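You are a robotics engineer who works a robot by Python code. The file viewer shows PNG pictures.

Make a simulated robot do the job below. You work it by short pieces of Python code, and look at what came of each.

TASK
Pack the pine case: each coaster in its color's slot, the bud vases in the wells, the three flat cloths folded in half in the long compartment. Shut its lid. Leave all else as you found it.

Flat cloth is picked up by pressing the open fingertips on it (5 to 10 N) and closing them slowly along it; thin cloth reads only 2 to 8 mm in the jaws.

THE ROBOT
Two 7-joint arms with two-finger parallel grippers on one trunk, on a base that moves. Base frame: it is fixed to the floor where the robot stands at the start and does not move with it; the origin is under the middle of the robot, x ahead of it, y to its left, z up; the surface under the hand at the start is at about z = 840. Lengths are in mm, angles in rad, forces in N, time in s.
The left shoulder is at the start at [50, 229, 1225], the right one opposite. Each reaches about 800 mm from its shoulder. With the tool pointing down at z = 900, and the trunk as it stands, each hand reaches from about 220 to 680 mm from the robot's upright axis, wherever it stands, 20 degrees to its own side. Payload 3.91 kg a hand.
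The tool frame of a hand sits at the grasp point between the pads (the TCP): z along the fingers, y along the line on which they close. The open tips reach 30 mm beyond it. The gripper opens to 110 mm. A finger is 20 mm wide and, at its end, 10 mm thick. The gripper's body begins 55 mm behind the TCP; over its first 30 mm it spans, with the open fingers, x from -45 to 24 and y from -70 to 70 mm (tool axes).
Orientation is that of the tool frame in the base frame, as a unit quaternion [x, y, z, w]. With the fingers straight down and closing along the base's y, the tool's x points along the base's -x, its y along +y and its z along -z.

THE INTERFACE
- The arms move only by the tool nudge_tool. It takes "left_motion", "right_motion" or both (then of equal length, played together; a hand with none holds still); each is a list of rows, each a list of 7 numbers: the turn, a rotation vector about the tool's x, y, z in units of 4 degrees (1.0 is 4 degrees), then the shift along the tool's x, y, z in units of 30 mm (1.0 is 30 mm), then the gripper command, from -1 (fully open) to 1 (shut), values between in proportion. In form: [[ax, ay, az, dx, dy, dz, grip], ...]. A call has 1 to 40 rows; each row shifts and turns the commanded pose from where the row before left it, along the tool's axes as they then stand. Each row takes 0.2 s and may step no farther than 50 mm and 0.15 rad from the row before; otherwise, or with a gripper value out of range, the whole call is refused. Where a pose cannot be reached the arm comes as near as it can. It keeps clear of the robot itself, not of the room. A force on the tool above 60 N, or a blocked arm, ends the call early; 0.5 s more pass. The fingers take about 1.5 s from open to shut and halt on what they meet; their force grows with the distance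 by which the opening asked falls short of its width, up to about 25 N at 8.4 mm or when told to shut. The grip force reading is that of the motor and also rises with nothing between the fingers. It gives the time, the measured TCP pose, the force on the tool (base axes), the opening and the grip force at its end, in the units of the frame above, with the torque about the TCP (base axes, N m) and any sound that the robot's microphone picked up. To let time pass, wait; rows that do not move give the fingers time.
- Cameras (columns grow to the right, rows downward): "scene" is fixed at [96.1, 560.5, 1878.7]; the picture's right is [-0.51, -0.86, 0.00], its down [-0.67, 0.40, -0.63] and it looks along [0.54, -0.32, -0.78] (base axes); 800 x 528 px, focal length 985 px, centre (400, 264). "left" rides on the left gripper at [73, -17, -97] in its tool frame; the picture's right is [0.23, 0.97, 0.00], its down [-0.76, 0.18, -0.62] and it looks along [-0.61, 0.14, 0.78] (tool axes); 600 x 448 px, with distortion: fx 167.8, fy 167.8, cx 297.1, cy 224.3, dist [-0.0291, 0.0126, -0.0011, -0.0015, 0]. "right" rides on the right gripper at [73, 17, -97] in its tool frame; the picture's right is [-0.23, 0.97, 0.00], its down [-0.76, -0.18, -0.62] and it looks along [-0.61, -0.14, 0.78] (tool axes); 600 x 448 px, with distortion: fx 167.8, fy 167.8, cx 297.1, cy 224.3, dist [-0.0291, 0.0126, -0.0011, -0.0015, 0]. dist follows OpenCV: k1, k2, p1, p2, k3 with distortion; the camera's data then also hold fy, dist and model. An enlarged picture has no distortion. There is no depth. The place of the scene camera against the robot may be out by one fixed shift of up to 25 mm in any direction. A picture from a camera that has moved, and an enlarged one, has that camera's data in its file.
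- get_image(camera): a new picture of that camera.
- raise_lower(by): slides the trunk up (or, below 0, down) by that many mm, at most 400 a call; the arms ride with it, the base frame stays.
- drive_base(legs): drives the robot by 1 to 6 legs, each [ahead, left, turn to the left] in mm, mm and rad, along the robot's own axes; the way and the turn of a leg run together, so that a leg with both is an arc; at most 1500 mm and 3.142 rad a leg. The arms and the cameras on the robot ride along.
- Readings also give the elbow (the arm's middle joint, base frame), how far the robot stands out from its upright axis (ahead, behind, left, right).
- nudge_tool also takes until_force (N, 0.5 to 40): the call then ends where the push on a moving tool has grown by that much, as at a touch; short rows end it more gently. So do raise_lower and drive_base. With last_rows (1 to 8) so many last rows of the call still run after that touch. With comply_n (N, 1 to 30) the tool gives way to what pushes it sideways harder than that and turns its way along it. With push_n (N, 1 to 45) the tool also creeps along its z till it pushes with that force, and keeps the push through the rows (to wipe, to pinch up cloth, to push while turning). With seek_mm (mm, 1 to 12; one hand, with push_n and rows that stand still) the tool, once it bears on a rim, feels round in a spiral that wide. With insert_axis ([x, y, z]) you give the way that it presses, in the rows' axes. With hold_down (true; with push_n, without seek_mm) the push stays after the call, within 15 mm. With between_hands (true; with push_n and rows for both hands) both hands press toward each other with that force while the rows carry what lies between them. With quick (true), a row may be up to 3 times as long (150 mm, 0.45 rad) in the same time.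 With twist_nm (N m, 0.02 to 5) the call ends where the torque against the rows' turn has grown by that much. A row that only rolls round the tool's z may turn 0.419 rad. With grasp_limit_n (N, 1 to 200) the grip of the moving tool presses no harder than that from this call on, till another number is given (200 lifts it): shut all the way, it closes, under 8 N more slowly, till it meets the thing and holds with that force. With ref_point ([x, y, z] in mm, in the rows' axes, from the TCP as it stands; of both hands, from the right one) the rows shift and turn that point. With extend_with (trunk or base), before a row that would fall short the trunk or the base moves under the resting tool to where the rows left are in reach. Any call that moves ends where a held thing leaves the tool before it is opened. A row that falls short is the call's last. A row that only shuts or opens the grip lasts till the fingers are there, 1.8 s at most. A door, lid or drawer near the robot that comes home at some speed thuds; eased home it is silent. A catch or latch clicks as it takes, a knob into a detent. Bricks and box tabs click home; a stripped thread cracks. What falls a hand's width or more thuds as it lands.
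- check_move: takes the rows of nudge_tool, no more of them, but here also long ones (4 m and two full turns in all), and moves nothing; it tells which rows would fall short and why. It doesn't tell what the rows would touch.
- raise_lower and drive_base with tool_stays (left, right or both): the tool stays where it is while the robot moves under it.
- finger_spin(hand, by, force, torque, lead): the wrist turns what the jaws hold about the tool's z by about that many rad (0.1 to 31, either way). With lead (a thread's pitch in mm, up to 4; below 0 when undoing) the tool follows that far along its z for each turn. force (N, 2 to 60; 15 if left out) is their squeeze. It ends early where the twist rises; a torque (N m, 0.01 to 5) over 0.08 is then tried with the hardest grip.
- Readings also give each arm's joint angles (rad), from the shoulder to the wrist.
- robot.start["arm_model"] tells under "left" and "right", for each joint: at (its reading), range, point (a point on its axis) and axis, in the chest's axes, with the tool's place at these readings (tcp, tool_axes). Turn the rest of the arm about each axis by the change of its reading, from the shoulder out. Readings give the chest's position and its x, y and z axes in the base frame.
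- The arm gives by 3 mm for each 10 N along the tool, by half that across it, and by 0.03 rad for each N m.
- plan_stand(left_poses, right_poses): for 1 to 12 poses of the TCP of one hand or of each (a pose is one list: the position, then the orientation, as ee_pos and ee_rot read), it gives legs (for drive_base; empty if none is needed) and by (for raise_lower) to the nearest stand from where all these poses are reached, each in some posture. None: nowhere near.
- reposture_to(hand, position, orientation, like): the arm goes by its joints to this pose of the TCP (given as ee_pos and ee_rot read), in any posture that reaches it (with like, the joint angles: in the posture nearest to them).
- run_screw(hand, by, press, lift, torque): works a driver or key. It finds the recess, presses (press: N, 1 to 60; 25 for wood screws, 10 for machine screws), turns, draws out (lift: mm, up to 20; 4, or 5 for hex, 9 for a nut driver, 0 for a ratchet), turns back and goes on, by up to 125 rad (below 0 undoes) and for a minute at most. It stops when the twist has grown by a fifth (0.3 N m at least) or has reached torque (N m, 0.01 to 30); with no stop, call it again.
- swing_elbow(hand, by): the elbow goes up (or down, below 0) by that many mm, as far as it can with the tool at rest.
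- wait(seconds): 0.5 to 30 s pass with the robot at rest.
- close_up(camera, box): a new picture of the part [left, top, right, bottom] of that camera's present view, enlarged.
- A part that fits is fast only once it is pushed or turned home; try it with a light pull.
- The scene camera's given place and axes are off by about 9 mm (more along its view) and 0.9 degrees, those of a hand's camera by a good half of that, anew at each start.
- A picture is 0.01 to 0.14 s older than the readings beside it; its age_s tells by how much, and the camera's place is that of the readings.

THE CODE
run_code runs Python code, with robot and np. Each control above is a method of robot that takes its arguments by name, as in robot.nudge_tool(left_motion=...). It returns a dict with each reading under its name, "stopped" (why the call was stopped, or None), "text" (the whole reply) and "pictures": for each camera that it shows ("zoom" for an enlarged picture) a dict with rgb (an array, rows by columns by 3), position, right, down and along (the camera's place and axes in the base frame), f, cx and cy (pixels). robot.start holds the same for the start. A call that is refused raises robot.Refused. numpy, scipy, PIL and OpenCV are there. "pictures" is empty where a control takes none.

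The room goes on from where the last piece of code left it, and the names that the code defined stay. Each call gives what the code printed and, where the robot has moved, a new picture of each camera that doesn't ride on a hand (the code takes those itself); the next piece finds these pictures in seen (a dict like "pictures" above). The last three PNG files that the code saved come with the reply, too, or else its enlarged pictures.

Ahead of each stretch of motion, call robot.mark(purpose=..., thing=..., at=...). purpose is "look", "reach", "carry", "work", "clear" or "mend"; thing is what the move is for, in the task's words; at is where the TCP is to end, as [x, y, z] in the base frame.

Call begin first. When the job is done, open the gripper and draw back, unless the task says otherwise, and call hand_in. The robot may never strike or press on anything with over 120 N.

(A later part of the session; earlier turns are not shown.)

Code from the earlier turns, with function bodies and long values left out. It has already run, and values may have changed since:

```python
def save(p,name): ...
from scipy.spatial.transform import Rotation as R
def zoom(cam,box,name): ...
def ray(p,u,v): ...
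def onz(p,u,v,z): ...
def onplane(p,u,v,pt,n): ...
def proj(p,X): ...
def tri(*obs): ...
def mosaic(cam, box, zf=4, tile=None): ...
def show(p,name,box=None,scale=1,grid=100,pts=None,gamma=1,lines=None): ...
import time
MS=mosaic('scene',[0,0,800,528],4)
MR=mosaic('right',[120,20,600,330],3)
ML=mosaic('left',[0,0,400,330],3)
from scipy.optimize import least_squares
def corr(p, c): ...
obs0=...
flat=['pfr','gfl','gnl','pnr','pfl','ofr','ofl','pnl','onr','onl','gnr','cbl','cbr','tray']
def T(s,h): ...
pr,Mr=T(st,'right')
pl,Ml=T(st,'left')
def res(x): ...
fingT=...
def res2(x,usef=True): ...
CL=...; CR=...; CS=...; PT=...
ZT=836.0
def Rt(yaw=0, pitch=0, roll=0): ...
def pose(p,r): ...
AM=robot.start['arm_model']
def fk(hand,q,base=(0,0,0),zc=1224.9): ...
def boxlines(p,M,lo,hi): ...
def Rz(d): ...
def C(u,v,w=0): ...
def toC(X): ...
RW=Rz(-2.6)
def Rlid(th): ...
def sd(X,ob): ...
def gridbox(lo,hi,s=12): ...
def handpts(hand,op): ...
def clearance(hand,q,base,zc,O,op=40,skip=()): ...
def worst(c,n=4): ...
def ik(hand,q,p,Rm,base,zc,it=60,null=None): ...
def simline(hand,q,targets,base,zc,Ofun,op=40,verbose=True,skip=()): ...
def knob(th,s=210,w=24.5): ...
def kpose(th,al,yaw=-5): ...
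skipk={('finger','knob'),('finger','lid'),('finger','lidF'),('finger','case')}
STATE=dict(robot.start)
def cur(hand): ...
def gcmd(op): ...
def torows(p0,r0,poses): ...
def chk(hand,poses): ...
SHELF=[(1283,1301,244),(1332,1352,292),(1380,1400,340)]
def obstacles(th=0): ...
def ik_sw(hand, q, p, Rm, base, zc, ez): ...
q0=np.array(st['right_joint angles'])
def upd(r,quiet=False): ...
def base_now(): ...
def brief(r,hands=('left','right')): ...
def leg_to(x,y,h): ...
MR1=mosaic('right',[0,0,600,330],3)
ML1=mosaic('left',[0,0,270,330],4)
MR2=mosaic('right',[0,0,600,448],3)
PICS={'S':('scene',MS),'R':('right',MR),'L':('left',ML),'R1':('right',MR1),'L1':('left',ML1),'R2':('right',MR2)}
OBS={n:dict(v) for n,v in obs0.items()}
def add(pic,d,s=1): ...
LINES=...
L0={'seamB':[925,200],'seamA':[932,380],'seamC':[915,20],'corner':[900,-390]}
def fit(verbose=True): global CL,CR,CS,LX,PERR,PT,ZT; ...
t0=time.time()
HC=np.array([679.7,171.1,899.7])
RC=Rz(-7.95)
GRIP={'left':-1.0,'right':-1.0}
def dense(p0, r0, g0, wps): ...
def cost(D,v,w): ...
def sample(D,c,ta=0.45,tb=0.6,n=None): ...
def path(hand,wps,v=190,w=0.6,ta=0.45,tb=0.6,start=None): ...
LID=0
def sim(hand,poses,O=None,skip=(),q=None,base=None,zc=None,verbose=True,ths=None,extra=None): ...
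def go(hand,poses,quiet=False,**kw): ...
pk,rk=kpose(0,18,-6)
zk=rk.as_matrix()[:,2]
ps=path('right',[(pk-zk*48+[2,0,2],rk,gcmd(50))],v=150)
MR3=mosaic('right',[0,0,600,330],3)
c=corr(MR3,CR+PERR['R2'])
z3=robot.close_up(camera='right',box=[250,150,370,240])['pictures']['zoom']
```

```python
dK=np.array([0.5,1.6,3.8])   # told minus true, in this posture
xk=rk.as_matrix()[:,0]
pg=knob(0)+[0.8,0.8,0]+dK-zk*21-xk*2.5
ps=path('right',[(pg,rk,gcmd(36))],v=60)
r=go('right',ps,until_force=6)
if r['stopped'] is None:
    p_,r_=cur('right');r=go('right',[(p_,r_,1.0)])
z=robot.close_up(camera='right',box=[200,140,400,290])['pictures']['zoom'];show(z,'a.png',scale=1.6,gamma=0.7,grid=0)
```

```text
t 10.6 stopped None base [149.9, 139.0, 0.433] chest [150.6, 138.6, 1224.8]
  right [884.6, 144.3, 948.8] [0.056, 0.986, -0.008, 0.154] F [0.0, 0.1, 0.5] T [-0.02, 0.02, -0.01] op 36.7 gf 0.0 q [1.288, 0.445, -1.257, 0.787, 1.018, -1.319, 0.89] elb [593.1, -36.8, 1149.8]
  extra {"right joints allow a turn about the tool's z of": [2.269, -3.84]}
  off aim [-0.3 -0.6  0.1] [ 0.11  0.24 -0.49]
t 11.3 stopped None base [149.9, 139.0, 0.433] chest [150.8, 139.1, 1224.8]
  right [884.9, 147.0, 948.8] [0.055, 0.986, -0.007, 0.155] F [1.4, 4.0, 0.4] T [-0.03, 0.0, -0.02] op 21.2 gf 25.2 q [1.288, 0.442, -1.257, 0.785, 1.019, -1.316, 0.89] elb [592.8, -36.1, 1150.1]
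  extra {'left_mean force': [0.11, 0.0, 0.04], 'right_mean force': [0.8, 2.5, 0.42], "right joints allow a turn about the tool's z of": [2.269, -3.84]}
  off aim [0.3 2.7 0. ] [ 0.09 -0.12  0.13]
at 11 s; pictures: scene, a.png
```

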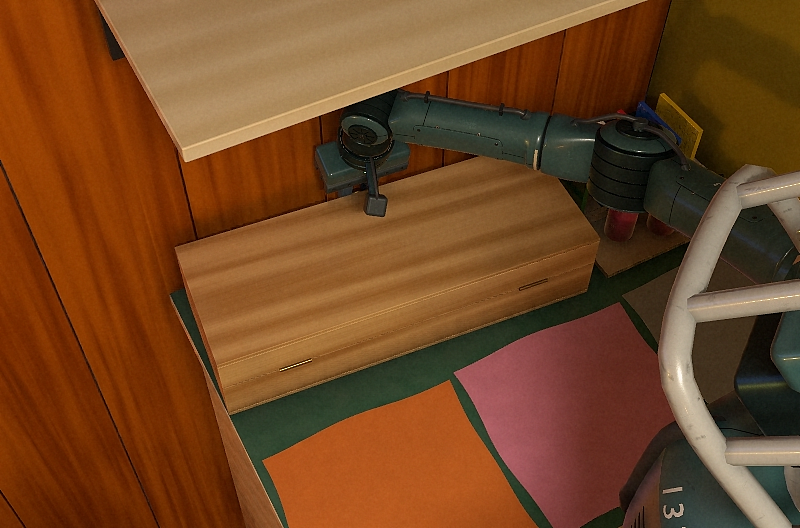

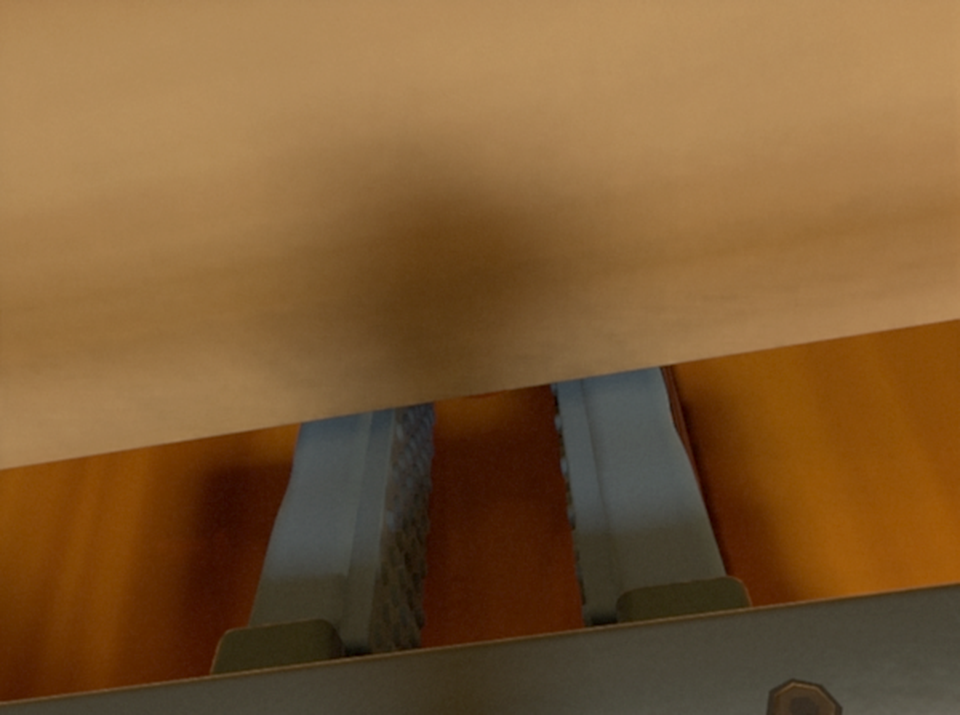

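```python
pg,rg_=cur('right');Mg=rg_.as_matrix()
K0=pg+Mg[:,2]*21+Mg[:,0]*2.5
HT=C(-1.5,0,0)+dK;vax=RC[:,1]
print('knob in case frame',(K0-HT)@RC)
def al_of(th): return 18+26*np.sin(min(th/62,1)*np.pi/2)
def lidpose(th,dr=0,g=1.0):
    d=R.from_rotvec(-vax*np.radians(th)).apply(K0-HT);dp=d-vax*(d@vax);d=d+dr*dp/np.linalg.norm(dp)
    r=R.from_rotvec(-vax*np.radians(al_of(th)-18))*rg_;M=r.as_matrix()
    return (HT+d-M[:,2]*21-M[:,0]*2.5,r,g)
def ease(a,b,n,ta=0.25,tb=0.25):
    t=np.linspace(0,1,300);v=np.minimum(1,np.minimum(t/max(ta,1e-6),(1-t)/max(tb,1e-6))+0.03);s=np.cumsum(v);s=(s-s[0])/(s[-1]-s[0])
    return a+(b-a)*np.interp(np.arange(1,n+1)/n,t,s)
ths=ease(0,110,16);sim('right',[lidpose(t) for t in ths],skip=skipk,ths=ths)
ths=ease(0,55,13,0.35,0.2);ps=[lidpose(t) for t in ths];sim('right',ps,skip=skipk,ths=ths);print(chk('right',ps))
robot.mark(purpose='work',thing='lid of the pine case (open it)',at=lidpose(100)[0].round().tolist())
r=go('right',ps)
```

```text
knob in case frame [211.844   3.039  24.545]
sim 16 rows q [ 1.76  0.49 -1.65  2.26  1.11 -1.98  2.2 ] elb [ 599.  -48. 1275.] err 0.1 lim 0.03 [('wrist-shelf0', 7), ('upper-shelf1', 11), ('fore-shelf1', 13), ('body-backwall', 14), ('fore-shelf0', 17)]
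sim 13 rows q [ 1.42  0.71 -1.31  1.79  0.72 -1.73  1.46] elb [ 594. -114. 1193.] err 0.0 lim 0.28 [('wrist-shelf0', 6), ('body-backwall', 13), ('fore-shelf0', 16), ('finger-backwall', 18), ('body-shelf0', 39)]
every row is in reach
t 14.3 stopped None base [149.9, 139.0, 0.433] chest [150.8, 139.1, 1223.7]
  right [765.8, 160.9, 1106.3] [0.048, 0.928, -0.026, 0.369] F [-2.1, 2.4, -5.3] T [-0.01, 0.09, -0.02] op 21.2 gf 25.3 q [1.433, 0.716, -1.326, 1.796, 0.733, -1.726, 1.466] elb [592.9, -116.9, 1194.9]
  extra {"right joints allow a turn about the tool's z of": [2.793, -4.887]}
  off aim [-1.2 -2.6 -1.8] [-0.21  0.06  0.22]
at 14 s; pictures: scene
```

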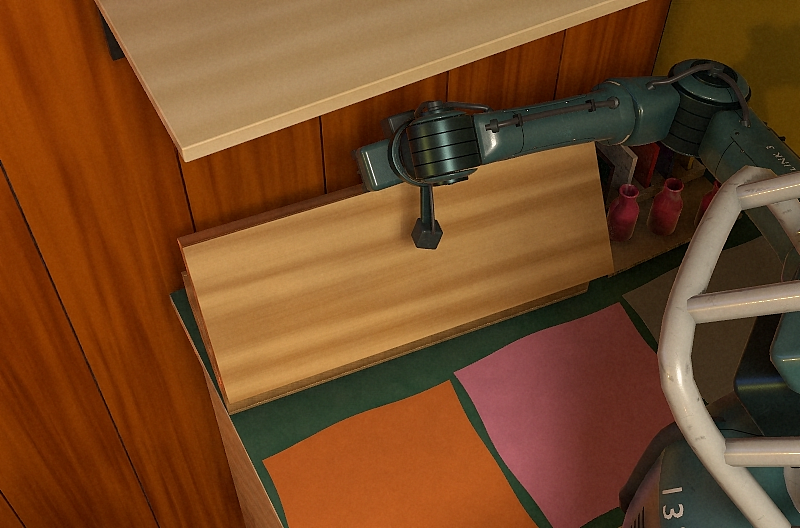

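```python
ST4=dict(STATE)
MR4=mosaic('right',[0,0,600,448],2.5)
c=corr(MR4,CR)
sh=[np.array([922,141,0.])+RW@np.array(v) for a,b,d in SHELF for v in([0,-520,a],[-d,-520,a],[0,270,a])]
show(c,'a.png',scale=1,gamma=0.6,pts=sh)
```

```text
at 14 s; pictures: a.png
```

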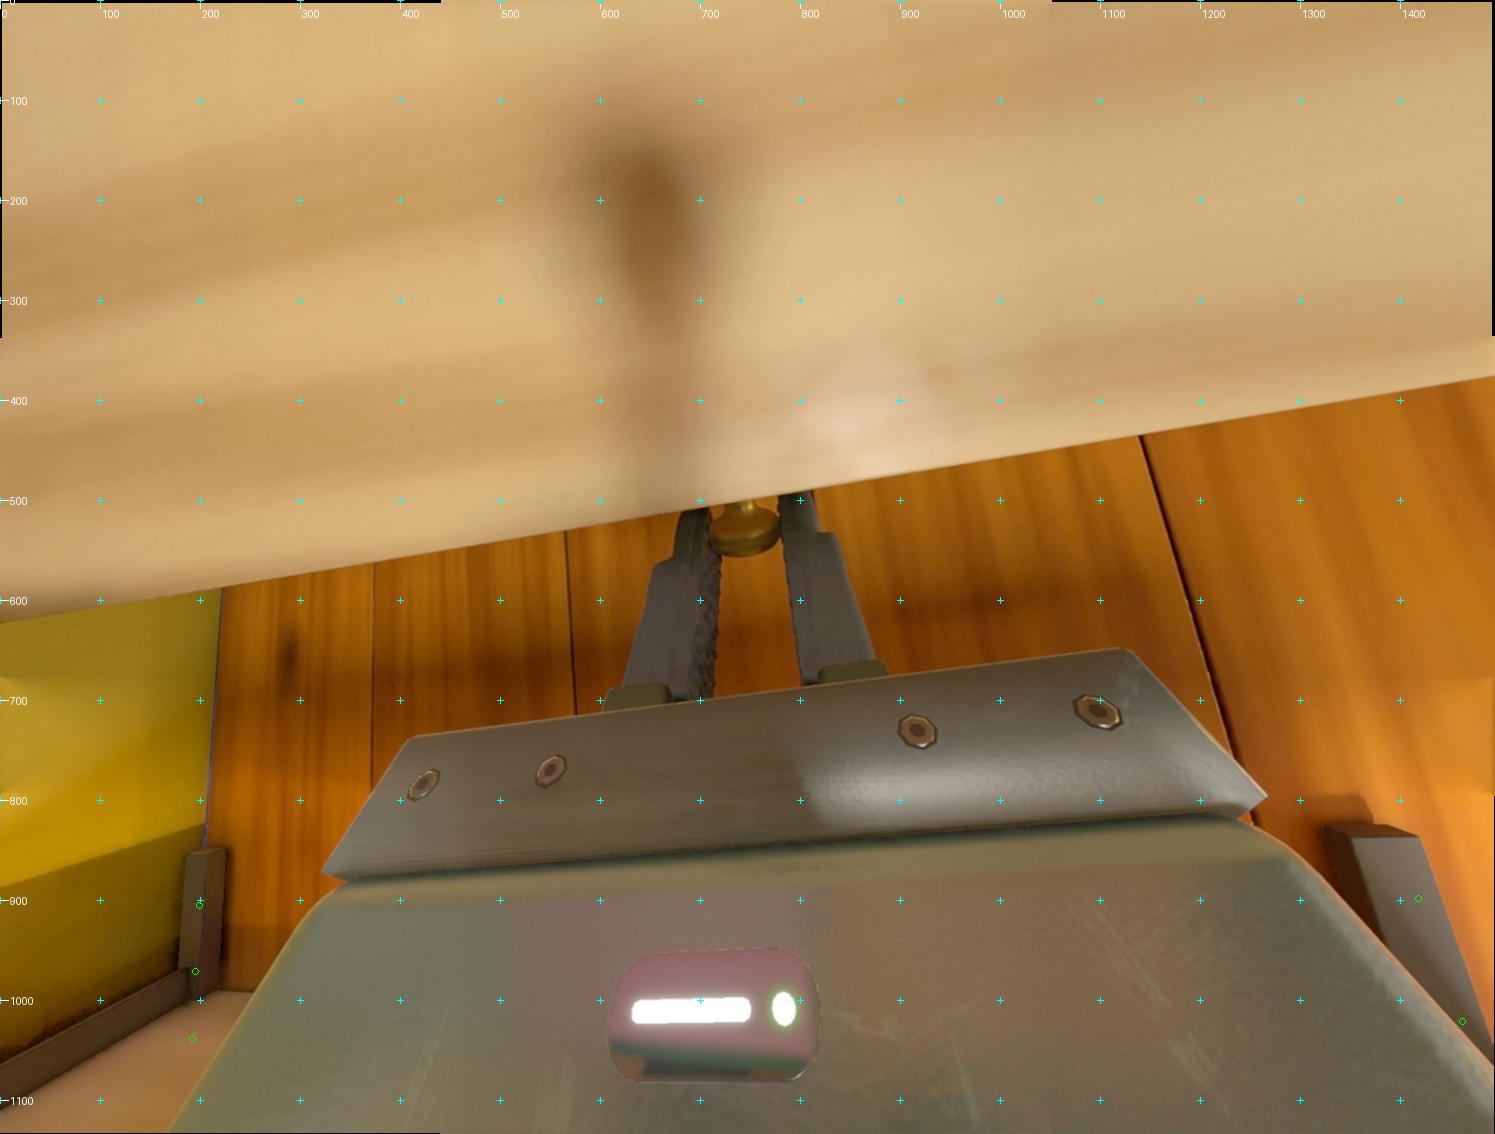

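```python
nW=RW[:,0]
print('shelf underside',onplane(c,235,990,[921,141,0],nW),'bracket',onplane(c,226,848,[921,141,0],nW),onplane(c,1388,825,[921,141,0],nW))
cS=corr(MS,CS)
for z in(1335,1345,1355): print(onz(cS,742,648,z),onz(cS,2600,0,z))
SHELF=[(1338,1366,300)]
CMD={}
def ref(hand): return CMD.get(hand) or cur(hand)
def go(hand,poses,quiet=False,**kw):
    rows=torows(*ref(hand),poses)
    r=robot.nudge_tool(**{hand+'_motion':rows},**kw);upd(r,True);GRIP[hand]=poses[-1][2]
    p,ro=cur(hand)
    CMD[hand]=(np.array(poses[-1][0],float),poses[-1][1]) if (r['stopped'] is None and not({'push_n','comply_n'}&set(kw))) else None
    if not quiet:
        brief(r,(hand,));print('  off aim',(p-poses[-1][0]).round(1),np.degrees((ro*poses[-1][1].inv()).as_rotvec()).round(2))
    return r
CMD['right']=(ps[-1][0]-[0,2.1,0.1],ps[-1][1])
ths=ease(55,88,8,0.3,0.4);ps=[lidpose(t,-1.0) for t in ths];ps=[(p-vax*1.5,r_,g) for p,r_,g in ps];sim('right',ps,skip=skipk,ths=ths)
r=go('right',ps)
```

```text
shelf underside [ 899.55  -331.361 1343.329] bracket [ 898.763 -348.686 1239.015] [ 933.136  408.265 1251.054]
[ 646.584  420.866 1335.   ] [ 626.462  -39.181 1335.   ]
[ 636.531  423.413 1345.   ] [ 616.768  -28.426 1345.   ]
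[ 626.478  425.96  1355.   ] [ 607.075  -17.672 1355.   ]
sim 8 rows q [ 1.6   0.64 -1.44  2.11  0.93 -1.97  1.82] elb [ 599.  -93. 1233.] err 0.0 lim 0.03 [('wrist-shelf0', 38), ('fore-shelf0', 48), ('upper-shelf0', 57), ('body-lid', 60), ('body-lidF', 60)]
t 16.9 stopped None base [149.9, 139.0, 0.433] chest [151.5, 138.7, 1223.1]
  right [649.0, 178.3, 1131.1] [0.05, 0.926, -0.028, 0.373] F [-0.1, 0.5, -7.8] T [-0.04, 0.02, -0.09] op 21.2 gf 25.0 q [1.669, 0.644, -1.518, 2.115, 0.97, -1.929, 1.859] elb [598.2, -94.1, 1248.9]
  extra {"right joints allow a turn about the tool's z of": [1.222, -5.061]}
  off aim [-0.4 -0.1 -0.9] [-0.31 -0.05 -0.08]
at 17 s; pictures: scene
```

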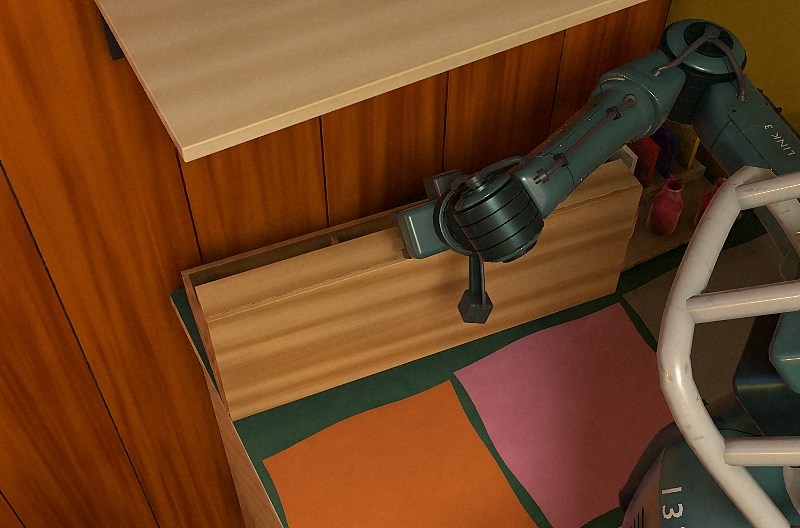

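```python
def al_of(th): return 18+26*np.sin(min(th/62,1)*np.pi/2)-max(0,th-88)*0.45
ths=np.arange(89.5,121,1.5);ps=[lidpose(t,-1.0-min(2.5,(t-88)*0.6)) for t in ths];ps=[(p-vax*1.5,r_,g) for p,r_,g in ps];sim('right',ps,skip=skipk,ths=ths)
r=go('right',ps,until_force=4)
p_,r_=cur('right');M=r_.as_matrix();k=(p_+M[:,2]*21+M[:,0]*2.5-HT)@RC;print('theta',np.degrees(np.arctan2(k[2],k[0])-np.arctan2(24.5,211.8)))
```

```text
sim 21 rows q [ 1.59  0.52 -1.46  2.24  1.24 -1.97  2.16] elb [ 603.  -57. 1231.] err 0.0 lim 0.03 [('upper-shelf0', 42), ('fore-shelf0', 44), ('body-knob', 65), ('body-lid', 77), ('body-lidF', 77)]
t 19.1 stopped stopped in row 8 (right hand): the force on the tool changed by as much as was asked; the commanded pose now lies on the row's line, as far along as the tool got base [149.9, 139.0, 0.433] chest [150.9, 138.8, 1225.1]
  right [617.8, 182.4, 1125.3] [0.05, 0.94, -0.023, 0.338] F [0.7, 1.0, -4.9] T [-0.01, 0.03, -0.02] op 21.2 gf 24.9 q [1.817, 0.613, -1.66, 2.161, 1.155, -1.834, 2.005] elb [594.0, -88.0, 1287.9]
  extra {"right joints allow a turn about the tool's z of": [1.047, -5.061], 'stopped in row 8 (right hand)': "the force on the tool changed by as much as was asked; the commanded pose now lies on the row's line, as far along as the tool got"}
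  off aim [ 69.5 -10.1  32.9] [-1.48 -9.8   0.13]
theta 97.22127334012112
at 19 s; pictures: scene
```

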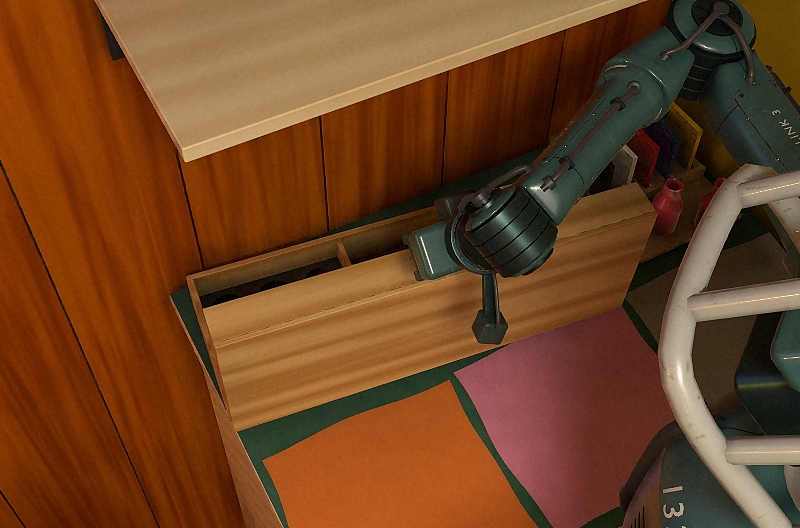

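```python
MS5=mosaic('scene',[150,140,680,450],4);c5=corr(MS5,CS)
def caselines(HC,RC,th):
    Rl=RC@R.from_euler('y',-th,degrees=True).as_matrix()
    return boxlines(HC,RC,[0,-251,-62],[190,251,0])+boxlines(HC+RC@[-1.5,0,0],Rl,[1.5,-251,0],[191.5,251,49])
show(c5,'a.png',[0,400,900,1240],1.5,gamma=0.55,lines=caselines(HC,RC,95))
show(c5,'b.png',[1200,0,2120,850],1.4,gamma=0.55,lines=caselines(HC,RC,95))
```

```text
at 19 s; pictures: a.png, b.png
```

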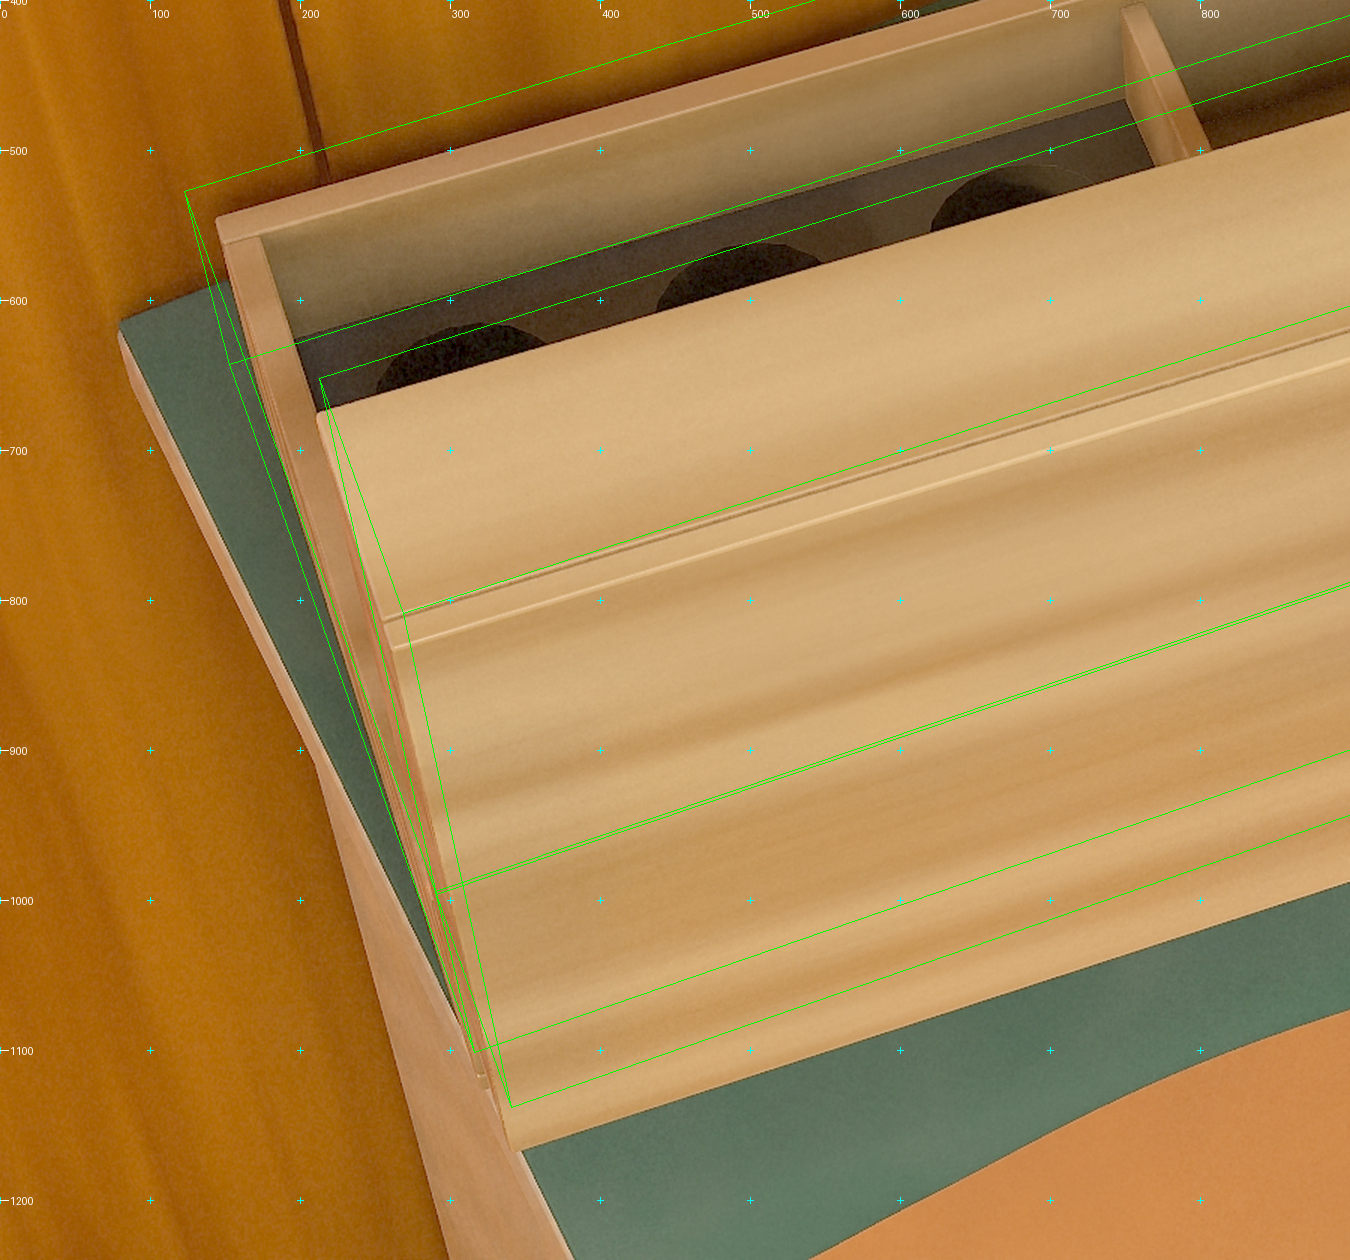

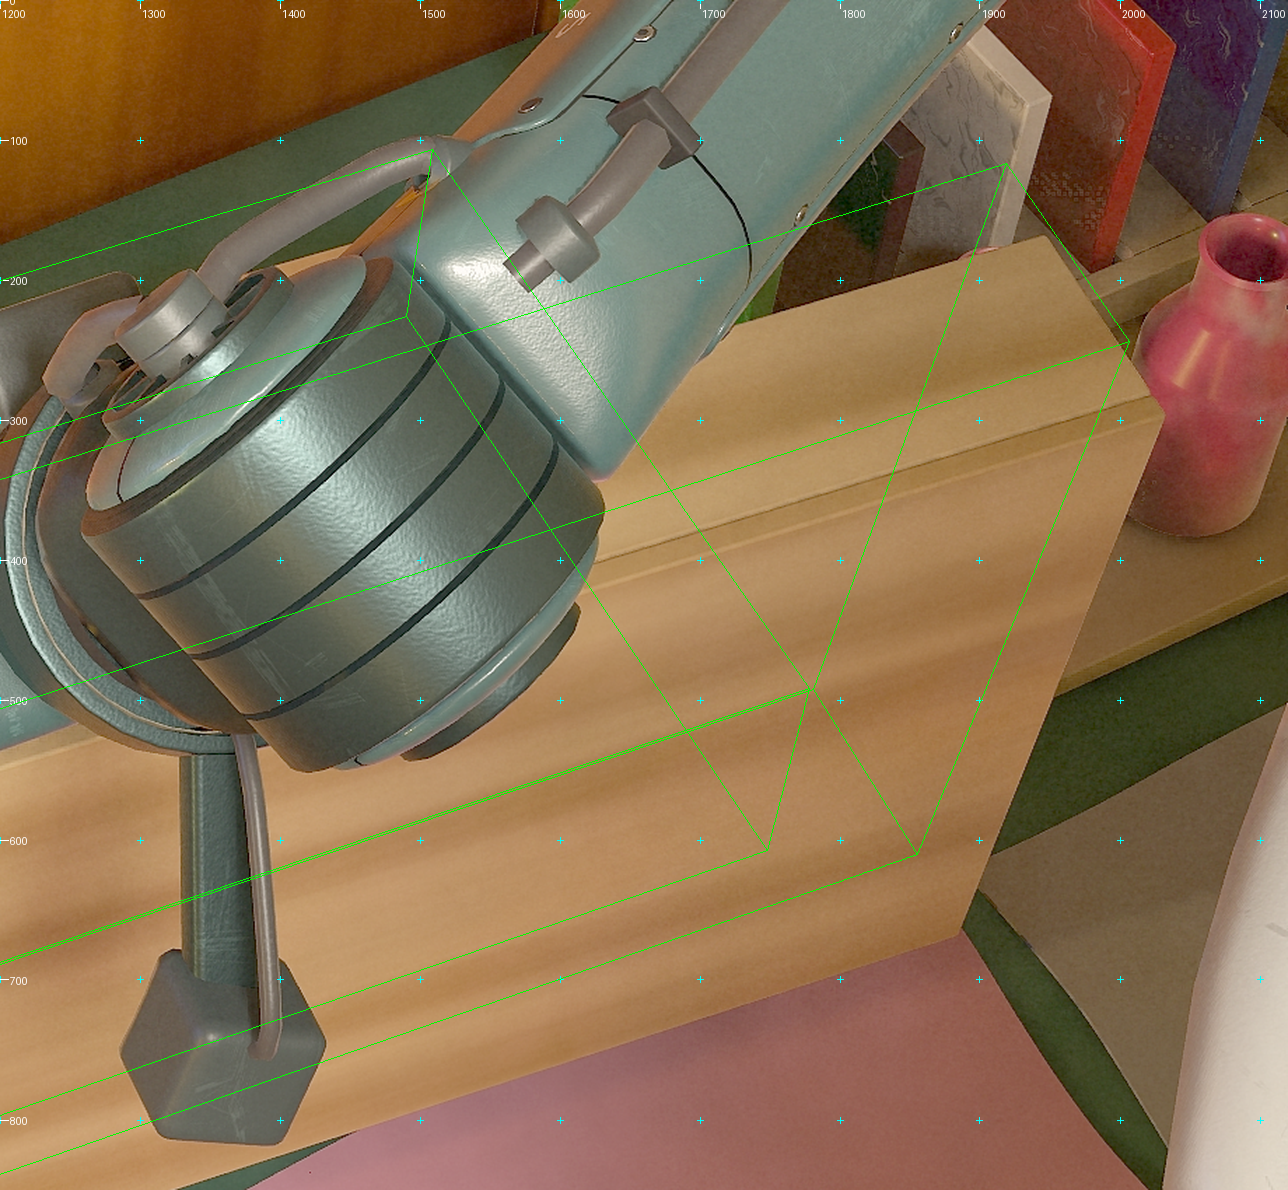

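```python
def lidM(RC,th): return RC@R.from_euler('y',-th,degrees=True).as_matrix()
def fitcase(cam,feats,x0=None):
    def pts(x):
        H=np.array([x[0],x[1],899.7]);Rc=Rz(x[2]);out=[]
        for kind,X,uv in feats:
            X=np.array(X,float)
            out.append(H+Rc@X if kind=='b' else H+Rc@[-1.5,0,0]+lidM(Rc,x[3])@(X+[1.5,0,0]))
        return np.array(out)
    f=lambda x:(proj(cam,pts(x))-np.array([f_[2] for f_ in feats])).ravel()
    s=least_squares(f,[HC[0],HC[1],-8,95] if x0 is None else x0);print(s.x,s.fun.round(1));return s.x
feats=[('b',(190,251,0),(144,544.7)),('l',(190,251,0),(211.3,675.3)),('l',(190,251,49),(261.3,833.3)),('l',(0,251,49),(342,1168.7)),('l',(190,-251,0),(1947.1,168.6)),('l',(190,-251,49),(2032.9,295)),('l',(0,-251,49),(1886.4,665.7))]
xc=fitcase(c5,feats)
HC0,RC0=HC.copy(),RC.copy()
HC=np.array([xc[0],xc[1],899.7]);RC=Rz(xc[2])
print('centre shift',(C(95,0)-(HC0+RC0@[95,0,0])))
print('inner corner',toC(onz(c5,174,558,899.7)),'divider',toC(onz(c5,747,405,899.7)),toC(onz(c5,762,402,899.7)))
Xi=onplane(c5,196,626,C(183,0,0),RC[:,0]);print('insert top',toC(Xi),toC(onplane(c5,751,466,C(183,0,0),RC[:,0])))
for uv in[(251,660),(318,615),(365,630),(438,607),(500,562),(548,576),(621,553),(690,510),(735,522)]: print(toC(onz(c5,*uv,Xi[2])))
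```

```text
[663.652 175.256  -9.5    94.14 ] [-2.9  1.7  0.2 -0.8  1.  -0.9 -2.1 -0.1  2.1 -2.   2.7  0.4 -1.8  1. ]
centre shift [-16.438   1.615   0.   ]
inner corner [181.624 242.277   0.   ] divider [177.499  49.954  -0.   ] [176.974  44.887   0.   ]
insert top [183.    240.585 -38.559] [183.     48.262 -38.772]
[163.068 227.234 -38.559]
[173.219 202.056 -38.559]
[161.756 189.282 -38.559]
[162.422 164.288 -38.559]
[173.271 139.791 -38.559]
[161.963 126.618 -38.559]
[162.637 101.028 -38.559]
[171.96   73.721 -38.559]
[161.699  61.242 -38.559]
at 19 s; pictures: none, as the robot has not moved
```

```python
LID=94.1
def obstacles(th=None,items=True):
    th=LID if th is None else th
    O={};Wo=np.array([921,141,0.])
    O['backwall']=(Wo,RW,[0,-3000,0],[100,3000,3000])
    O['rightwall']=(np.array([899.8,-388,0.]),RW,[-3000,-100,0],[3000,0,3000])
    O['shelf']=(Wo,RW,[-300,-600,1340],[0,285,1364])
    O['bracketR']=(Wo,RW,[-300,-530,1315],[0,-480,1340]);O['bracketL']=(Wo,RW,[-300,235,1315],[0,280,1340])
    O['table']=(Wo,RW,[-561,-520,815],[0,272,838])
    O['caseN']=(HC,RC,[0,-251,-62],[8,251,0]);O['caseF']=(HC,RC,[182,-251,-62],[190,251,0]);O['caseR']=(HC,RC,[0,-251,-62],[190,-243,0]);O['caseL']=(HC,RC,[0,243,-62],[190,251,0]);O['div']=(HC,RC,[0,44,-62],[190,50,0])
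    Hh=C(-1.5,0,0);Ml_=lidM(RC,th)
    O['lid']=(Hh,Ml_,[1.5,-251,43],[191.5,251,49]);O['lidF']=(Hh,Ml_,[183.5,-251,0],[191.5,251,49]);O['lidN']=(Hh,Ml_,[1.5,-251,0],[9.5,251,49])
    O['lidR']=(Hh,Ml_,[1.5,-251,0],[191.5,-243,49]);O['lidL']=(Hh,Ml_,[1.5,243,0],[191.5,251,49])
    O['knob']=(Hh,Ml_,[191,-11,13],[220,11,36])
    return O
def handpts(hand,op):
    key=(hand,int(op))
    if key not in _HP:
        s=1 if hand=='right' else -1;h=int(op)/2
        _HP[key]=dict(finger=np.vstack([gridbox([-10,h,15],[10,h+10,30],8),gridbox([-10,-h-10,15],[10,-h,30],8),gridbox([-11,h,-55],[11,h+15,15]),gridbox([-11,-h-15,-55],[11,-h,15])]),
          body=np.vstack([gridbox([-24,-55,-112],[24,55,-55]),gridbox([-45,-28,-112],[-24,28,-65]),gridbox([-28,-28,-160],[28,28,-112])]),
          cam=np.vstack([gridbox([64,s*19-16,-124],[97,s*19+16,-86]),np.linspace([30,s*7,-128],[72,s*17,-112],5)]))
    return _HP[key]
_HP={}
YC=-9.5
def seq(hand,wps,start,**kw): return path(hand,wps,start=start,**kw)
B2=[145,160,np.radians(45)]
for ez in(1170,1210):
  for B in(B2,[135,175,np.radians(50)]):
    print('elbow',ez,'base',B,fk('right',q0,B)[2][1].round())
    pA=np.array([790,-146,950.]);rA=Rt(-2.6)
    q,ep,er=ik_sw('right',[1.6,1.5,-1.6,1.6,1.2,-1.4,.3],pA,rA.as_matrix(),B,1225,ez);print(q.round(2),ep)
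    for py,v in((-146,227),(-222,67),(-330,147)):
        pA=np.array([790,py,950.]);rA=Rt(-2.6,0,-7 if py<-300 else 0);t,Ro,_,_=fk('right',q,B)
        pB=C(60,v,48);rB=Rt(170.5)
        if t[1]>0:
            ps=seq('right',[(C(60,vprev,125),rB,None,25),(C(95,-100,125),Rt(100),None,80),([790,py+30,1020],Rt(10),None,30),(pA,rA,None)],(t,R.from_matrix(Ro),0.5))
        else: ps=seq('right',[(pA,rA,None)],(t,R.from_matrix(Ro),0.5))
        q,W,E=sim('right',ps,q=q,base=B,zc=1225)
        ps=seq('right',[(pA+[0,10,105],rA,None,25),(C(95,-100,125),Rt(100),None,80),(C(60,v,125),rB,None,20),(pB,rB,None)],(pA,rA,0.9))
        q,W,E=sim('right',ps,q=q,base=B,zc=1225);vprev=v
```

```text
elbow 1170 base [145, 160, np.float64(0.7853981633974483)] [ 342.   33. 1225.]
[ 2.11  1.92 -2.14  1.41  1.41 -1.48  0.39] 1.207761471532202e-05
sim 3 rows q [ 2.11  1.92 -2.14  1.41  1.41 -1.48  0.39] elb [ 502. -227. 1170.] err 0.1 lim 0.42 [('finger-caseF', 28), ('finger-caseR', 28), ('body-backwall', 72), ('wrist-backwall', 73), ('finger-table', 81)]
sim 32 rows q [ 1.6   0.53 -1.99  0.99  1.82 -1.26 -1.78] elb [ 638.  129. 1226.] err 0.1 lim 0.21 [('upper-shelf', 17), ('finger-caseL', 18), ('fore-shelf', 19), ('body-lidL', 24), ('body-lidF', 29)]
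sim 30 rows q [ 2.18  1.98 -2.09  1.22  1.34 -1.54  0.14] elb [ 490. -231. 1155.] err 0.0 lim 0.27 [('upper-shelf', 16), ('fore-shelf', 18), ('body-lidL', 25), ('finger-caseL', 26), ('body-lidF', 29)]
sim 32 rows q [ 1.78  1.05 -2.14  1.63  1.66 -1.18 -1.66] elb [ 645.  -33. 1250.] err 0.0 lim 0.18 [('finger-div', 18), ('upper-shelf', 22), ('fore-shelf', 24), ('body-lidF', 29), ('wrist-lidF', 44)]
sim 30 rows q [ 2.2   1.93 -2.08  0.87  1.23 -1.49 -0.16] elb [ 503. -225. 1162.] err 0.0 lim 0.25 [('body-rightwall', 5), ('upper-shelf', 21), ('finger-rightwall', 22), ('fore-shelf', 23), ('finger-div', 26)]
sim 33 rows q [ 1.69  0.8  -2.06  1.37  1.74 -1.2  -1.68] elb [ 652.   45. 1243.] err 0.1 lim 0.2 [('body-rightwall', 5), ('upper-shelf', 17), ('fore-shelf', 19), ('body-lidF', 29), ('wrist-rightwall', 32)]
elbow 1170 base [135, 175, np.float64(0.8726646259971648)] [ 343.   66. 1225.]
[ 1.98  2.02 -2.    1.34  1.41 -1.48  0.29] 5.785428647452763e-06
sim 3 rows q [ 1.98  2.02 -2.    1.34  1.41 -1.48  0.29] elb [ 496. -199. 1170.] err 0.1 lim 0.53 [('finger-caseF', 28), ('finger-caseR', 28), ('body-backwall', 72), ('wrist-backwall', 73), ('finger-table', 81)]
sim 32 rows q [ 1.58  0.75 -1.91  1.14  1.72 -1.28 -1.74] elb [ 648.  123. 1222.] err 0.1 lim 0.23 [('finger-caseL', 18), ('body-lidL', 24), ('body-lidF', 29), ('upper-shelf', 35), ('fore-shelf', 37)]
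sim 30 rows q [ 2.04  2.04 -1.96  1.11  1.37 -1.51  0.04] elb [ 491. -199. 1162.] err 0.0 lim 0.3 [('body-lidL', 25), ('finger-caseL', 26), ('body-lidF', 29), ('upper-shelf', 35), ('fore-shelf', 37)]
sim 32 rows q [ 1.71  1.27 -2.01  1.7   1.57 -1.25 -1.69] elb [ 636.  -37. 1231.] err 0.0 lim 0.22 [('finger-div', 18), ('body-lidF', 29), ('wrist-lidF', 44), ('body-knob', 45), ('finger-caseN', 45)]
sim 30 rows q [ 2.07  1.94 -1.99  0.66  1.31 -1.43 -0.3 ] elb [ 519. -184. 1173.] err 0.0 lim 0.3 [('body-rightwall', 5), ('finger-rightwall', 22), ('finger-div', 26), ('body-lidF', 29), ('wrist-rightwall', 32)]
sim 33 rows q [ 1.62  1.02 -1.93  1.46  1.63 -1.26 -1.67] elb [ 652.   39. 1227.] err 0.1 lim 0.27 [('body-rightwall', 5), ('body-lidF', 29), ('wrist-rightwall', 32), ('finger-rightwall', 34), ('upper-shelf', 41)]
elbow 1210 base [145, 160, np.float64(0.7853981633974483)] [ 342.   33. 1225.]
[ 1.69  1.85 -1.92  1.41  1.57 -1.34  0.4 ] 4.102339263024613e-06
sim 3 rows q [ 1.69  1.85 -1.92  1.41  1.57 -1.34  0.4 ] elb [ 509. -228. 1210.] err 0.1 lim 0.65 [('finger-caseF', 28), ('finger-caseR', 28), ('body-backwall', 72), ('wrist-backwall', 73), ('finger-table', 81)]
sim 32 rows q [ 1.48  0.56 -1.73  0.99  1.62 -1.36 -1.76] elb [ 639.  121. 1198.] err 0.1 lim 0.33 [('finger-caseL', 18), ('body-lidL', 24), ('body-lidF', 29), ('fore-knob', 30), ('finger-caseF', 42)]
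sim 30 rows q [ 1.73  1.9  -1.94  1.22  1.59 -1.35  0.16] elb [ 497. -235. 1205.] err 0.0 lim 0.43 [('body-lidL', 25), ('finger-caseL', 26), ('body-lidF', 29), ('fore-knob', 35), ('wrist-lidF', 49)]
sim 32 rows q [ 1.52  1.1  -1.77  1.63  1.53 -1.32 -1.65] elb [ 643.  -45. 1212.] err 0.0 lim 0.33 [('finger-div', 18), ('body-lidF', 29), ('wrist-lidF', 44), ('body-knob', 45), ('finger-caseN', 45)]
sim 30 rows q [ 1.74  1.86 -2.    0.87  1.58 -1.32 -0.13] elb [ 509. -228. 1205.] err 0.0 lim 0.43 [('body-rightwall', 5), ('finger-rightwall', 22), ('finger-div', 26), ('body-lidF', 29), ('wrist-rightwall', 32)]
sim 33 rows q [ 1.48  0.85 -1.7   1.37  1.55 -1.36 -1.67] elb [ 652.   32. 1201.] err 0.1 lim 0.36 [('body-rightwall', 5), ('body-lidF', 29), ('wrist-rightwall', 32), ('finger-rightwall', 34), ('fore-rightwall', 42)]
elbow 1210 base [135, 175, np.float64(0.8726646259971648)] [ 343.   66. 1225.]
[ 1.66  1.97 -1.89  1.34  1.59 -1.33  0.3 ] 4.93059311620593e-06
sim 3 rows q [ 1.66  1.97 -1.89  1.34  1.59 -1.33  0.3 ] elb [ 503. -200. 1210.] err 0.1 lim 0.6 [('finger-caseF', 28), ('finger-caseR', 28), ('body-backwall', 72), ('wrist-backwall', 73), ('finger-table', 81)]
sim 32 rows q [ 1.46  0.77 -1.67  1.14  1.57 -1.38 -1.73] elb [ 648.  117. 1196.] err 0.1 lim 0.36 [('finger-caseL', 18), ('body-lidL', 24), ('body-lidF', 29), ('fore-knob', 32), ('finger-caseF', 42)]
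sim 30 rows q [ 1.69  1.99 -1.91  1.11  1.63 -1.35  0.05] elb [ 497. -203. 1205.] err 0.0 lim 0.45 [('body-lidL', 25), ('finger-caseL', 26), ('body-lidF', 29), ('fore-knob', 36), ('wrist-lidF', 49)]
sim 32 rows q [ 1.45  1.29 -1.7   1.7   1.51 -1.33 -1.69] elb [ 633.  -43. 1210.] err 0.0 lim 0.37 [('finger-div', 18), ('body-lidF', 29), ('wrist-lidF', 44), ('body-knob', 45), ('finger-caseN', 45)]
sim 30 rows q [ 1.76  1.89 -2.04  0.66  1.65 -1.31 -0.28] elb [ 523. -185. 1202.] err 0.0 lim 0.46 [('body-rightwall', 5), ('finger-rightwall', 22), ('finger-div', 26), ('body-lidF', 29), ('wrist-rightwall', 32)]
sim 33 rows q [ 1.4   1.04 -1.6   1.46  1.5  -1.38 -1.67] elb [ 650.   32. 1195.] err 0.1 lim 0.44 [('body-rightwall', 5), ('body-lidF', 29), ('wrist-rightwall', 32), ('finger-rightwall', 34), ('fore-knob', 40)]
at 19 s; pictures: none, as the robot has not moved
```

```python
p_,r_=cur('right');M=r_.as_matrix()
pb=p_-M[:,2]*22+[4,-2,24];rb=Rt(-6,34)
ps=[(p_+[0,0,-1],r_,gcmd(44))]*2+path('right',[(pb,rb,gcmd(44))],v=100,start=(p_,r_,gcmd(44)),ta=0.3,tb=0.3)
q,W,E=sim('right',ps)
b,zc=base_now()
P1=np.array([765,10,1075.]);R1=Rt(-6,10)
q1,ep,er=ik_sw('right',q,P1,R1.as_matrix(),b,zc,1215);print(q1)
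for s in np.linspace(0,1,8):
    qq=q+(q1-q)*s;t,_,pts,_=fk('right',qq,b,zc);print('  ',t.round(),pts[3].round(),worst(clearance('right',qq,b,zc,obstacles(),44),3))
robot.mark(purpose='clear',thing='knob of the pine case lid',at=pb.round().tolist())
r=go('right',ps)
```

```text
sim 6 rows q [ 1.88  0.63 -1.55  2.11  1.34 -1.86  1.94] elb [ 589.  -94. 1305.] err 0.0 lim 0.15 [('upper-shelf', -7), ('fore-shelf', -5), ('finger-lidF', 5), ('finger-knob', 9), ('finger-lid', 20)]
[ 1.48   1.085 -1.333  1.639  1.384 -1.647  1.065]
   [ 608.  182. 1166.] [ 589.  -94. 1305.] [('upper-shelf', -7), ('fore-shelf', -5), ('finger-knob', 20)]
   [ 632.  171. 1157.] [ 590. -112. 1288.] [('upper-shelf', 7), ('finger-knob', 9), ('fore-shelf', 9)]
   [ 657.  155. 1147.] [ 588. -131. 1273.] [('wrist-shelf', 5), ('fore-shelf', 13), ('upper-shelf', 22)]
   [ 681.  136. 1134.] [ 584. -149. 1258.] [('wrist-shelf', -14), ('fore-shelf', -4), ('upper-shelf', 37)]
   [ 705.  111. 1121.] [ 578. -168. 1245.] [('wrist-shelf', -5), ('fore-shelf', 4), ('upper-shelf', 51)]
   [ 728.   82. 1106.] [ 571. -186. 1233.] [('wrist-shelf', 6), ('fore-shelf', 16), ('cam-knob', 63)]
   [ 748.   48. 1091.] [ 561. -204. 1223.] [('wrist-shelf', 19), ('fore-shelf', 29), ('cam-lidF', 63)]
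   [ 765.   10. 1075.] [ 550. -221. 1215.] [('wrist-shelf', 33), ('fore-shelf', 43), ('cam-lidF', 60)]
t 21.0 stopped stopped in row 4 (right hand): the arm was blocked (forearm on something outside); the commanded pose is now the measured one base [151.9, 140.0, 0.433] chest [150.4, 138.7, 1225.3]
  right [615.1, 182.9, 1123.0] [0.048, 0.943, -0.025, 0.327] F [-0.3, 0.2, 0.5] T [-0.01, 0.02, -0.01] op 44.3 gf 0.0 q [1.824, 0.611, -1.667, 2.152, 1.18, -1.822, 2.004] elb [594.1, -87.0, 1290.0]
  extra {"right joints allow a turn about the tool's z of": [1.047, -5.061], 'the right forearm leant on something, up to 53 N': '', 'hardest press of base, trunk or arm so far': '50 N', 'stops so far': 1, 'stopped in row 4 (right hand)': 'the arm was blocked (forearm on something outside); the commanded pose is now the measured one'}
  off aim [  7.2   0.8 -43.3] [-1.35 -4.18 -0.11]
at 21 s; hardest press of base, trunk or arm so far: 50 N; pictures: scene
```

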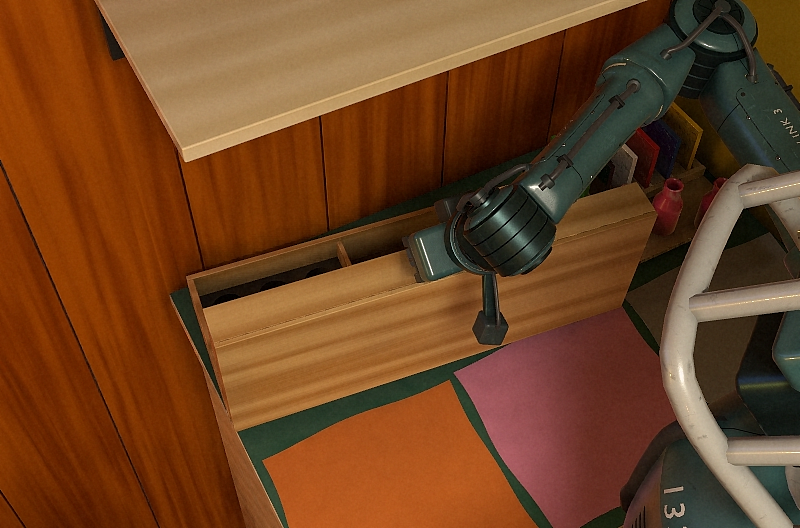

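```python
def clearance(hand,q,base,zc,O,op=40,skip=()):
    t,Ro,pts,axs=fk(hand,q,base,zc);out={}
    parts={k:(v@Ro.T+t,0) for k,v in handpts(hand,op).items()}
    parts['upper']=(np.linspace(pts[1],pts[3],12),48);parts['elbow']=(pts[3][None],58);parts['fore']=(np.linspace(pts[3],pts[5],14),np.linspace(48,36,14));parts['wrist']=(pts[5][None],44)
    for k,(X,r) in parts.items():
        for n,ob in O.items():
            if (k,n) in skip: continue
            out[(k,n)]=float((sd(X,ob)-r).min())
    return out
ARM=('upper','elbow','fore','wrist')
def safe(hand,poses,arm=15,hnd=3,lim=0.2,**kw):
    q,W,E=sim(hand,poses,**kw)
    a=min(v for k,v in W.items() if k[0] in ARM);h=min(v for k,v in W.items() if k[0] not in ARM)
    assert a>=arm and h>=hnd and E<2,('unsafe',a,h,E)
    t=robot.check_move(**{hand+'_motion':torows(*ref(hand),poses)})['text']
    assert t.startswith('every'),t
    return q
def jsim(hand,qa,qb,op,n=12,O=None,b=None,zc=None):
    b_,z_=base_now();b=b_ if b is None else b;zc=z_ if zc is None else zc;W={}
    for s in np.linspace(0,1,n):
        qq=qa+(qb-qa)*s;t,_,pts,_=fk(hand,qq,b,zc);c=clearance(hand,qq,b,zc,O or obstacles(),op)
        print('  ',t.round(),pts[3].round(),worst(c,3))
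b,zc=base_now();q=np.array(STATE['right_joint angles']);print(fk('right',q,b,zc)[0],cur('right')[0])
for P1,R1,ez in(([775,150,1085.],Rt(-8,28),1215),([770,150,1105.],Rt(-8,36),1215)):
    q1,ep,er=ik_sw('right',q,np.array(P1),R1.as_matrix(),b,zc,ez);print(q1,ep);jsim('right',q,q1,44)
```

```text
[ 615.579  182.842 1123.61 ] [ 615.1  182.9 1123. ]
[ 1.515  0.732 -1.407  1.626  1.05  -1.633  1.413] 1.1076585268812952e-05
   [ 616.  183. 1124.] [ 593.  -87. 1290.] [('elbow-shelf', -4), ('finger-lidF', 4), ('upper-shelf', 5)]
   [ 628.  186. 1122.] [ 594.  -90. 1283.] [('elbow-shelf', 1), ('finger-lidF', 2), ('finger-knob', 6)]
   [ 642.  188. 1121.] [ 595.  -93. 1276.] [('finger-lidF', 0), ('finger-knob', 2), ('elbow-shelf', 8)]
   [ 656.  189. 1119.] [ 596.  -95. 1268.] [('finger-knob', 7), ('finger-lidF', 9), ('elbow-shelf', 14)]
   [ 670.  189. 1117.] [ 596.  -98. 1261.] [('finger-lidF', 17), ('finger-knob', 18), ('elbow-shelf', 21)]
   [ 685.  188. 1114.] [ 596. -101. 1255.] [('elbow-shelf', 28), ('finger-lidF', 28), ('body-knob', 28)]
   [ 700.  185. 1111.] [ 596. -104. 1248.] [('wrist-shelf', 27), ('body-knob', 30), ('elbow-shelf', 35)]
   [ 715.  181. 1107.] [ 596. -108. 1241.] [('cam-knob', 24), ('wrist-shelf', 26), ('fore-shelf', 34)]
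   [ 730.  175. 1102.] [ 596. -111. 1234.] [('cam-knob', 14), ('wrist-shelf', 29), ('fore-shelf', 37)]
   [ 745.  168. 1097.] [ 595. -114. 1228.] [('cam-knob', 7), ('wrist-shelf', 33), ('cam-lidF', 35)]
   [ 760.  160. 1091.] [ 595. -118. 1221.] [('cam-knob', 2), ('cam-lidF', 30), ('wrist-shelf', 37)]
   [ 775.  150. 1085.] [ 594. -121. 1215.] [('cam-knob', 14), ('cam-lidF', 24), ('wrist-shelf', 43)]
[ 1.513  0.743 -1.389  1.728  0.919 -1.679  1.469] 9.538954104390497e-06
   [ 616.  183. 1124.] [ 593.  -87. 1290.] [('elbow-shelf', -4), ('finger-lidF', 4), ('upper-shelf', 5)]
   [ 628.  186. 1124.] [ 594.  -90. 1283.] [('elbow-shelf', 1), ('finger-lidF', 4), ('finger-knob', 6)]
   [ 641.  188. 1124.] [ 595.  -93. 1275.] [('finger-knob', 2), ('finger-lidF', 3), ('elbow-shelf', 8)]
   [ 654.  189. 1123.] [ 596.  -96. 1268.] [('finger-knob', 9), ('finger-lidF', 12), ('elbow-shelf', 15)]
   [ 668.  189. 1123.] [ 596. -100. 1261.] [('finger-knob', 18), ('finger-lidF', 20), ('elbow-shelf', 21)]
   [ 682.  187. 1122.] [ 596. -103. 1254.] [('elbow-shelf', 28), ('finger-knob', 29), ('finger-lidF', 32)]
   [ 697.  184. 1120.] [ 596. -106. 1248.] [('wrist-shelf', 33), ('body-knob', 33), ('elbow-shelf', 35)]
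   [ 711.  180. 1118.] [ 596. -110. 1241.] [('wrist-shelf', 28), ('cam-knob', 28), ('fore-shelf', 36)]
   [ 726.  174. 1116.] [ 595. -113. 1234.] [('cam-knob', 18), ('wrist-shelf', 27), ('fore-shelf', 35)]
   [ 741.  168. 1113.] [ 595. -117. 1228.] [('cam-knob', 8), ('wrist-shelf', 29), ('cam-lidF', 36)]
   [ 756.  159. 1109.] [ 594. -121. 1221.] [('cam-knob', 3), ('cam-lidF', 32), ('wrist-shelf', 33)]
   [ 770.  150. 1105.] [ 593. -124. 1215.] [('cam-knob', 9), ('cam-lidF', 27), ('wrist-shelf', 37)]
at 21 s; hardest press of base, trunk or arm so far: 50 N; pictures: none, as the robot has not moved
```

```python
p_,r_=cur('right')
qq,ep,er=ik_sw('right',q,p_,r_.as_matrix(),b,zc,1245);print(qq,ep,fk('right',qq,b,zc)[2][3],worst(clearance('right',qq,b,zc,obstacles(),44)))
robot.mark(purpose='mend',thing='right elbow, off the shelf',at=p_.round().tolist())
r=upd(robot.swing_elbow(hand='right',by=-45));CMD['right']=None;print(r['text'][-400:])
```

```text
[ 1.638  0.611 -1.474  2.154  1.078 -1.963  1.935] 3.0065287558615424e-06 [ 599.678  -83.976 1245.   ] [('finger-lidF', 3), ('finger-knob', 10), ('finger-lid', 17), ('elbow-shelf', 37)]
t 22.1 stopped None base [151.7, 140.1, 0.433] chest [150.6, 138.7, 1223.8]
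  left [373.6, 682.1, 1023.4] [-0.216, 0.976, 0.003, -0.002] F [0.1, 0.0, 0.1] T [0.01, 0.0, 0.0] op 110.2 gf 0.0 q [0.911, 1.199, -0.784, 1.772, 1.374, -1.775, 0.463] elb [78.9, 670.2, 1158.1]
  right [615.3, 182.7, 1123.2] [0.048, 0.943, -0.025, 0.327] F [-0.5, -0.1, 1.3] T [0.03, 0.01, 0.02] op 44.3 gf 0.0 q [1.653, 0.613, -1.484, 2.152, 1.091, -1.955, 1.937] elb [600.1, -83.9, 1247.1]
  extra {'hardest press of base, trunk or arm so far': '50 N', 'stops so far': 1}
ngles: [1.653, 0.613, -1.484, 2.152, 1.091, -1.955, 1.937]
right_elbow: [600.1, -83.9, 1247.1]
trunk travel left (down, up): [-445.0, 58.0]
robot x, y, heading: [151.7, 140.1, 0.433]
stands out: [480.0, 300.0, 580.0, 450.0]
chest position: [150.6, 138.7, 1223.8]
chest axes: [[0.908, 0.419, 0.0], [-0.419, 0.908, 0.0], [0.0, 0.0, 1.0]]
hardest press of base, trunk or arm so far: 50 N
stops so far: 1
at 22 s; hardest press of base, trunk or arm so far: 50 N; pictures: scene
```

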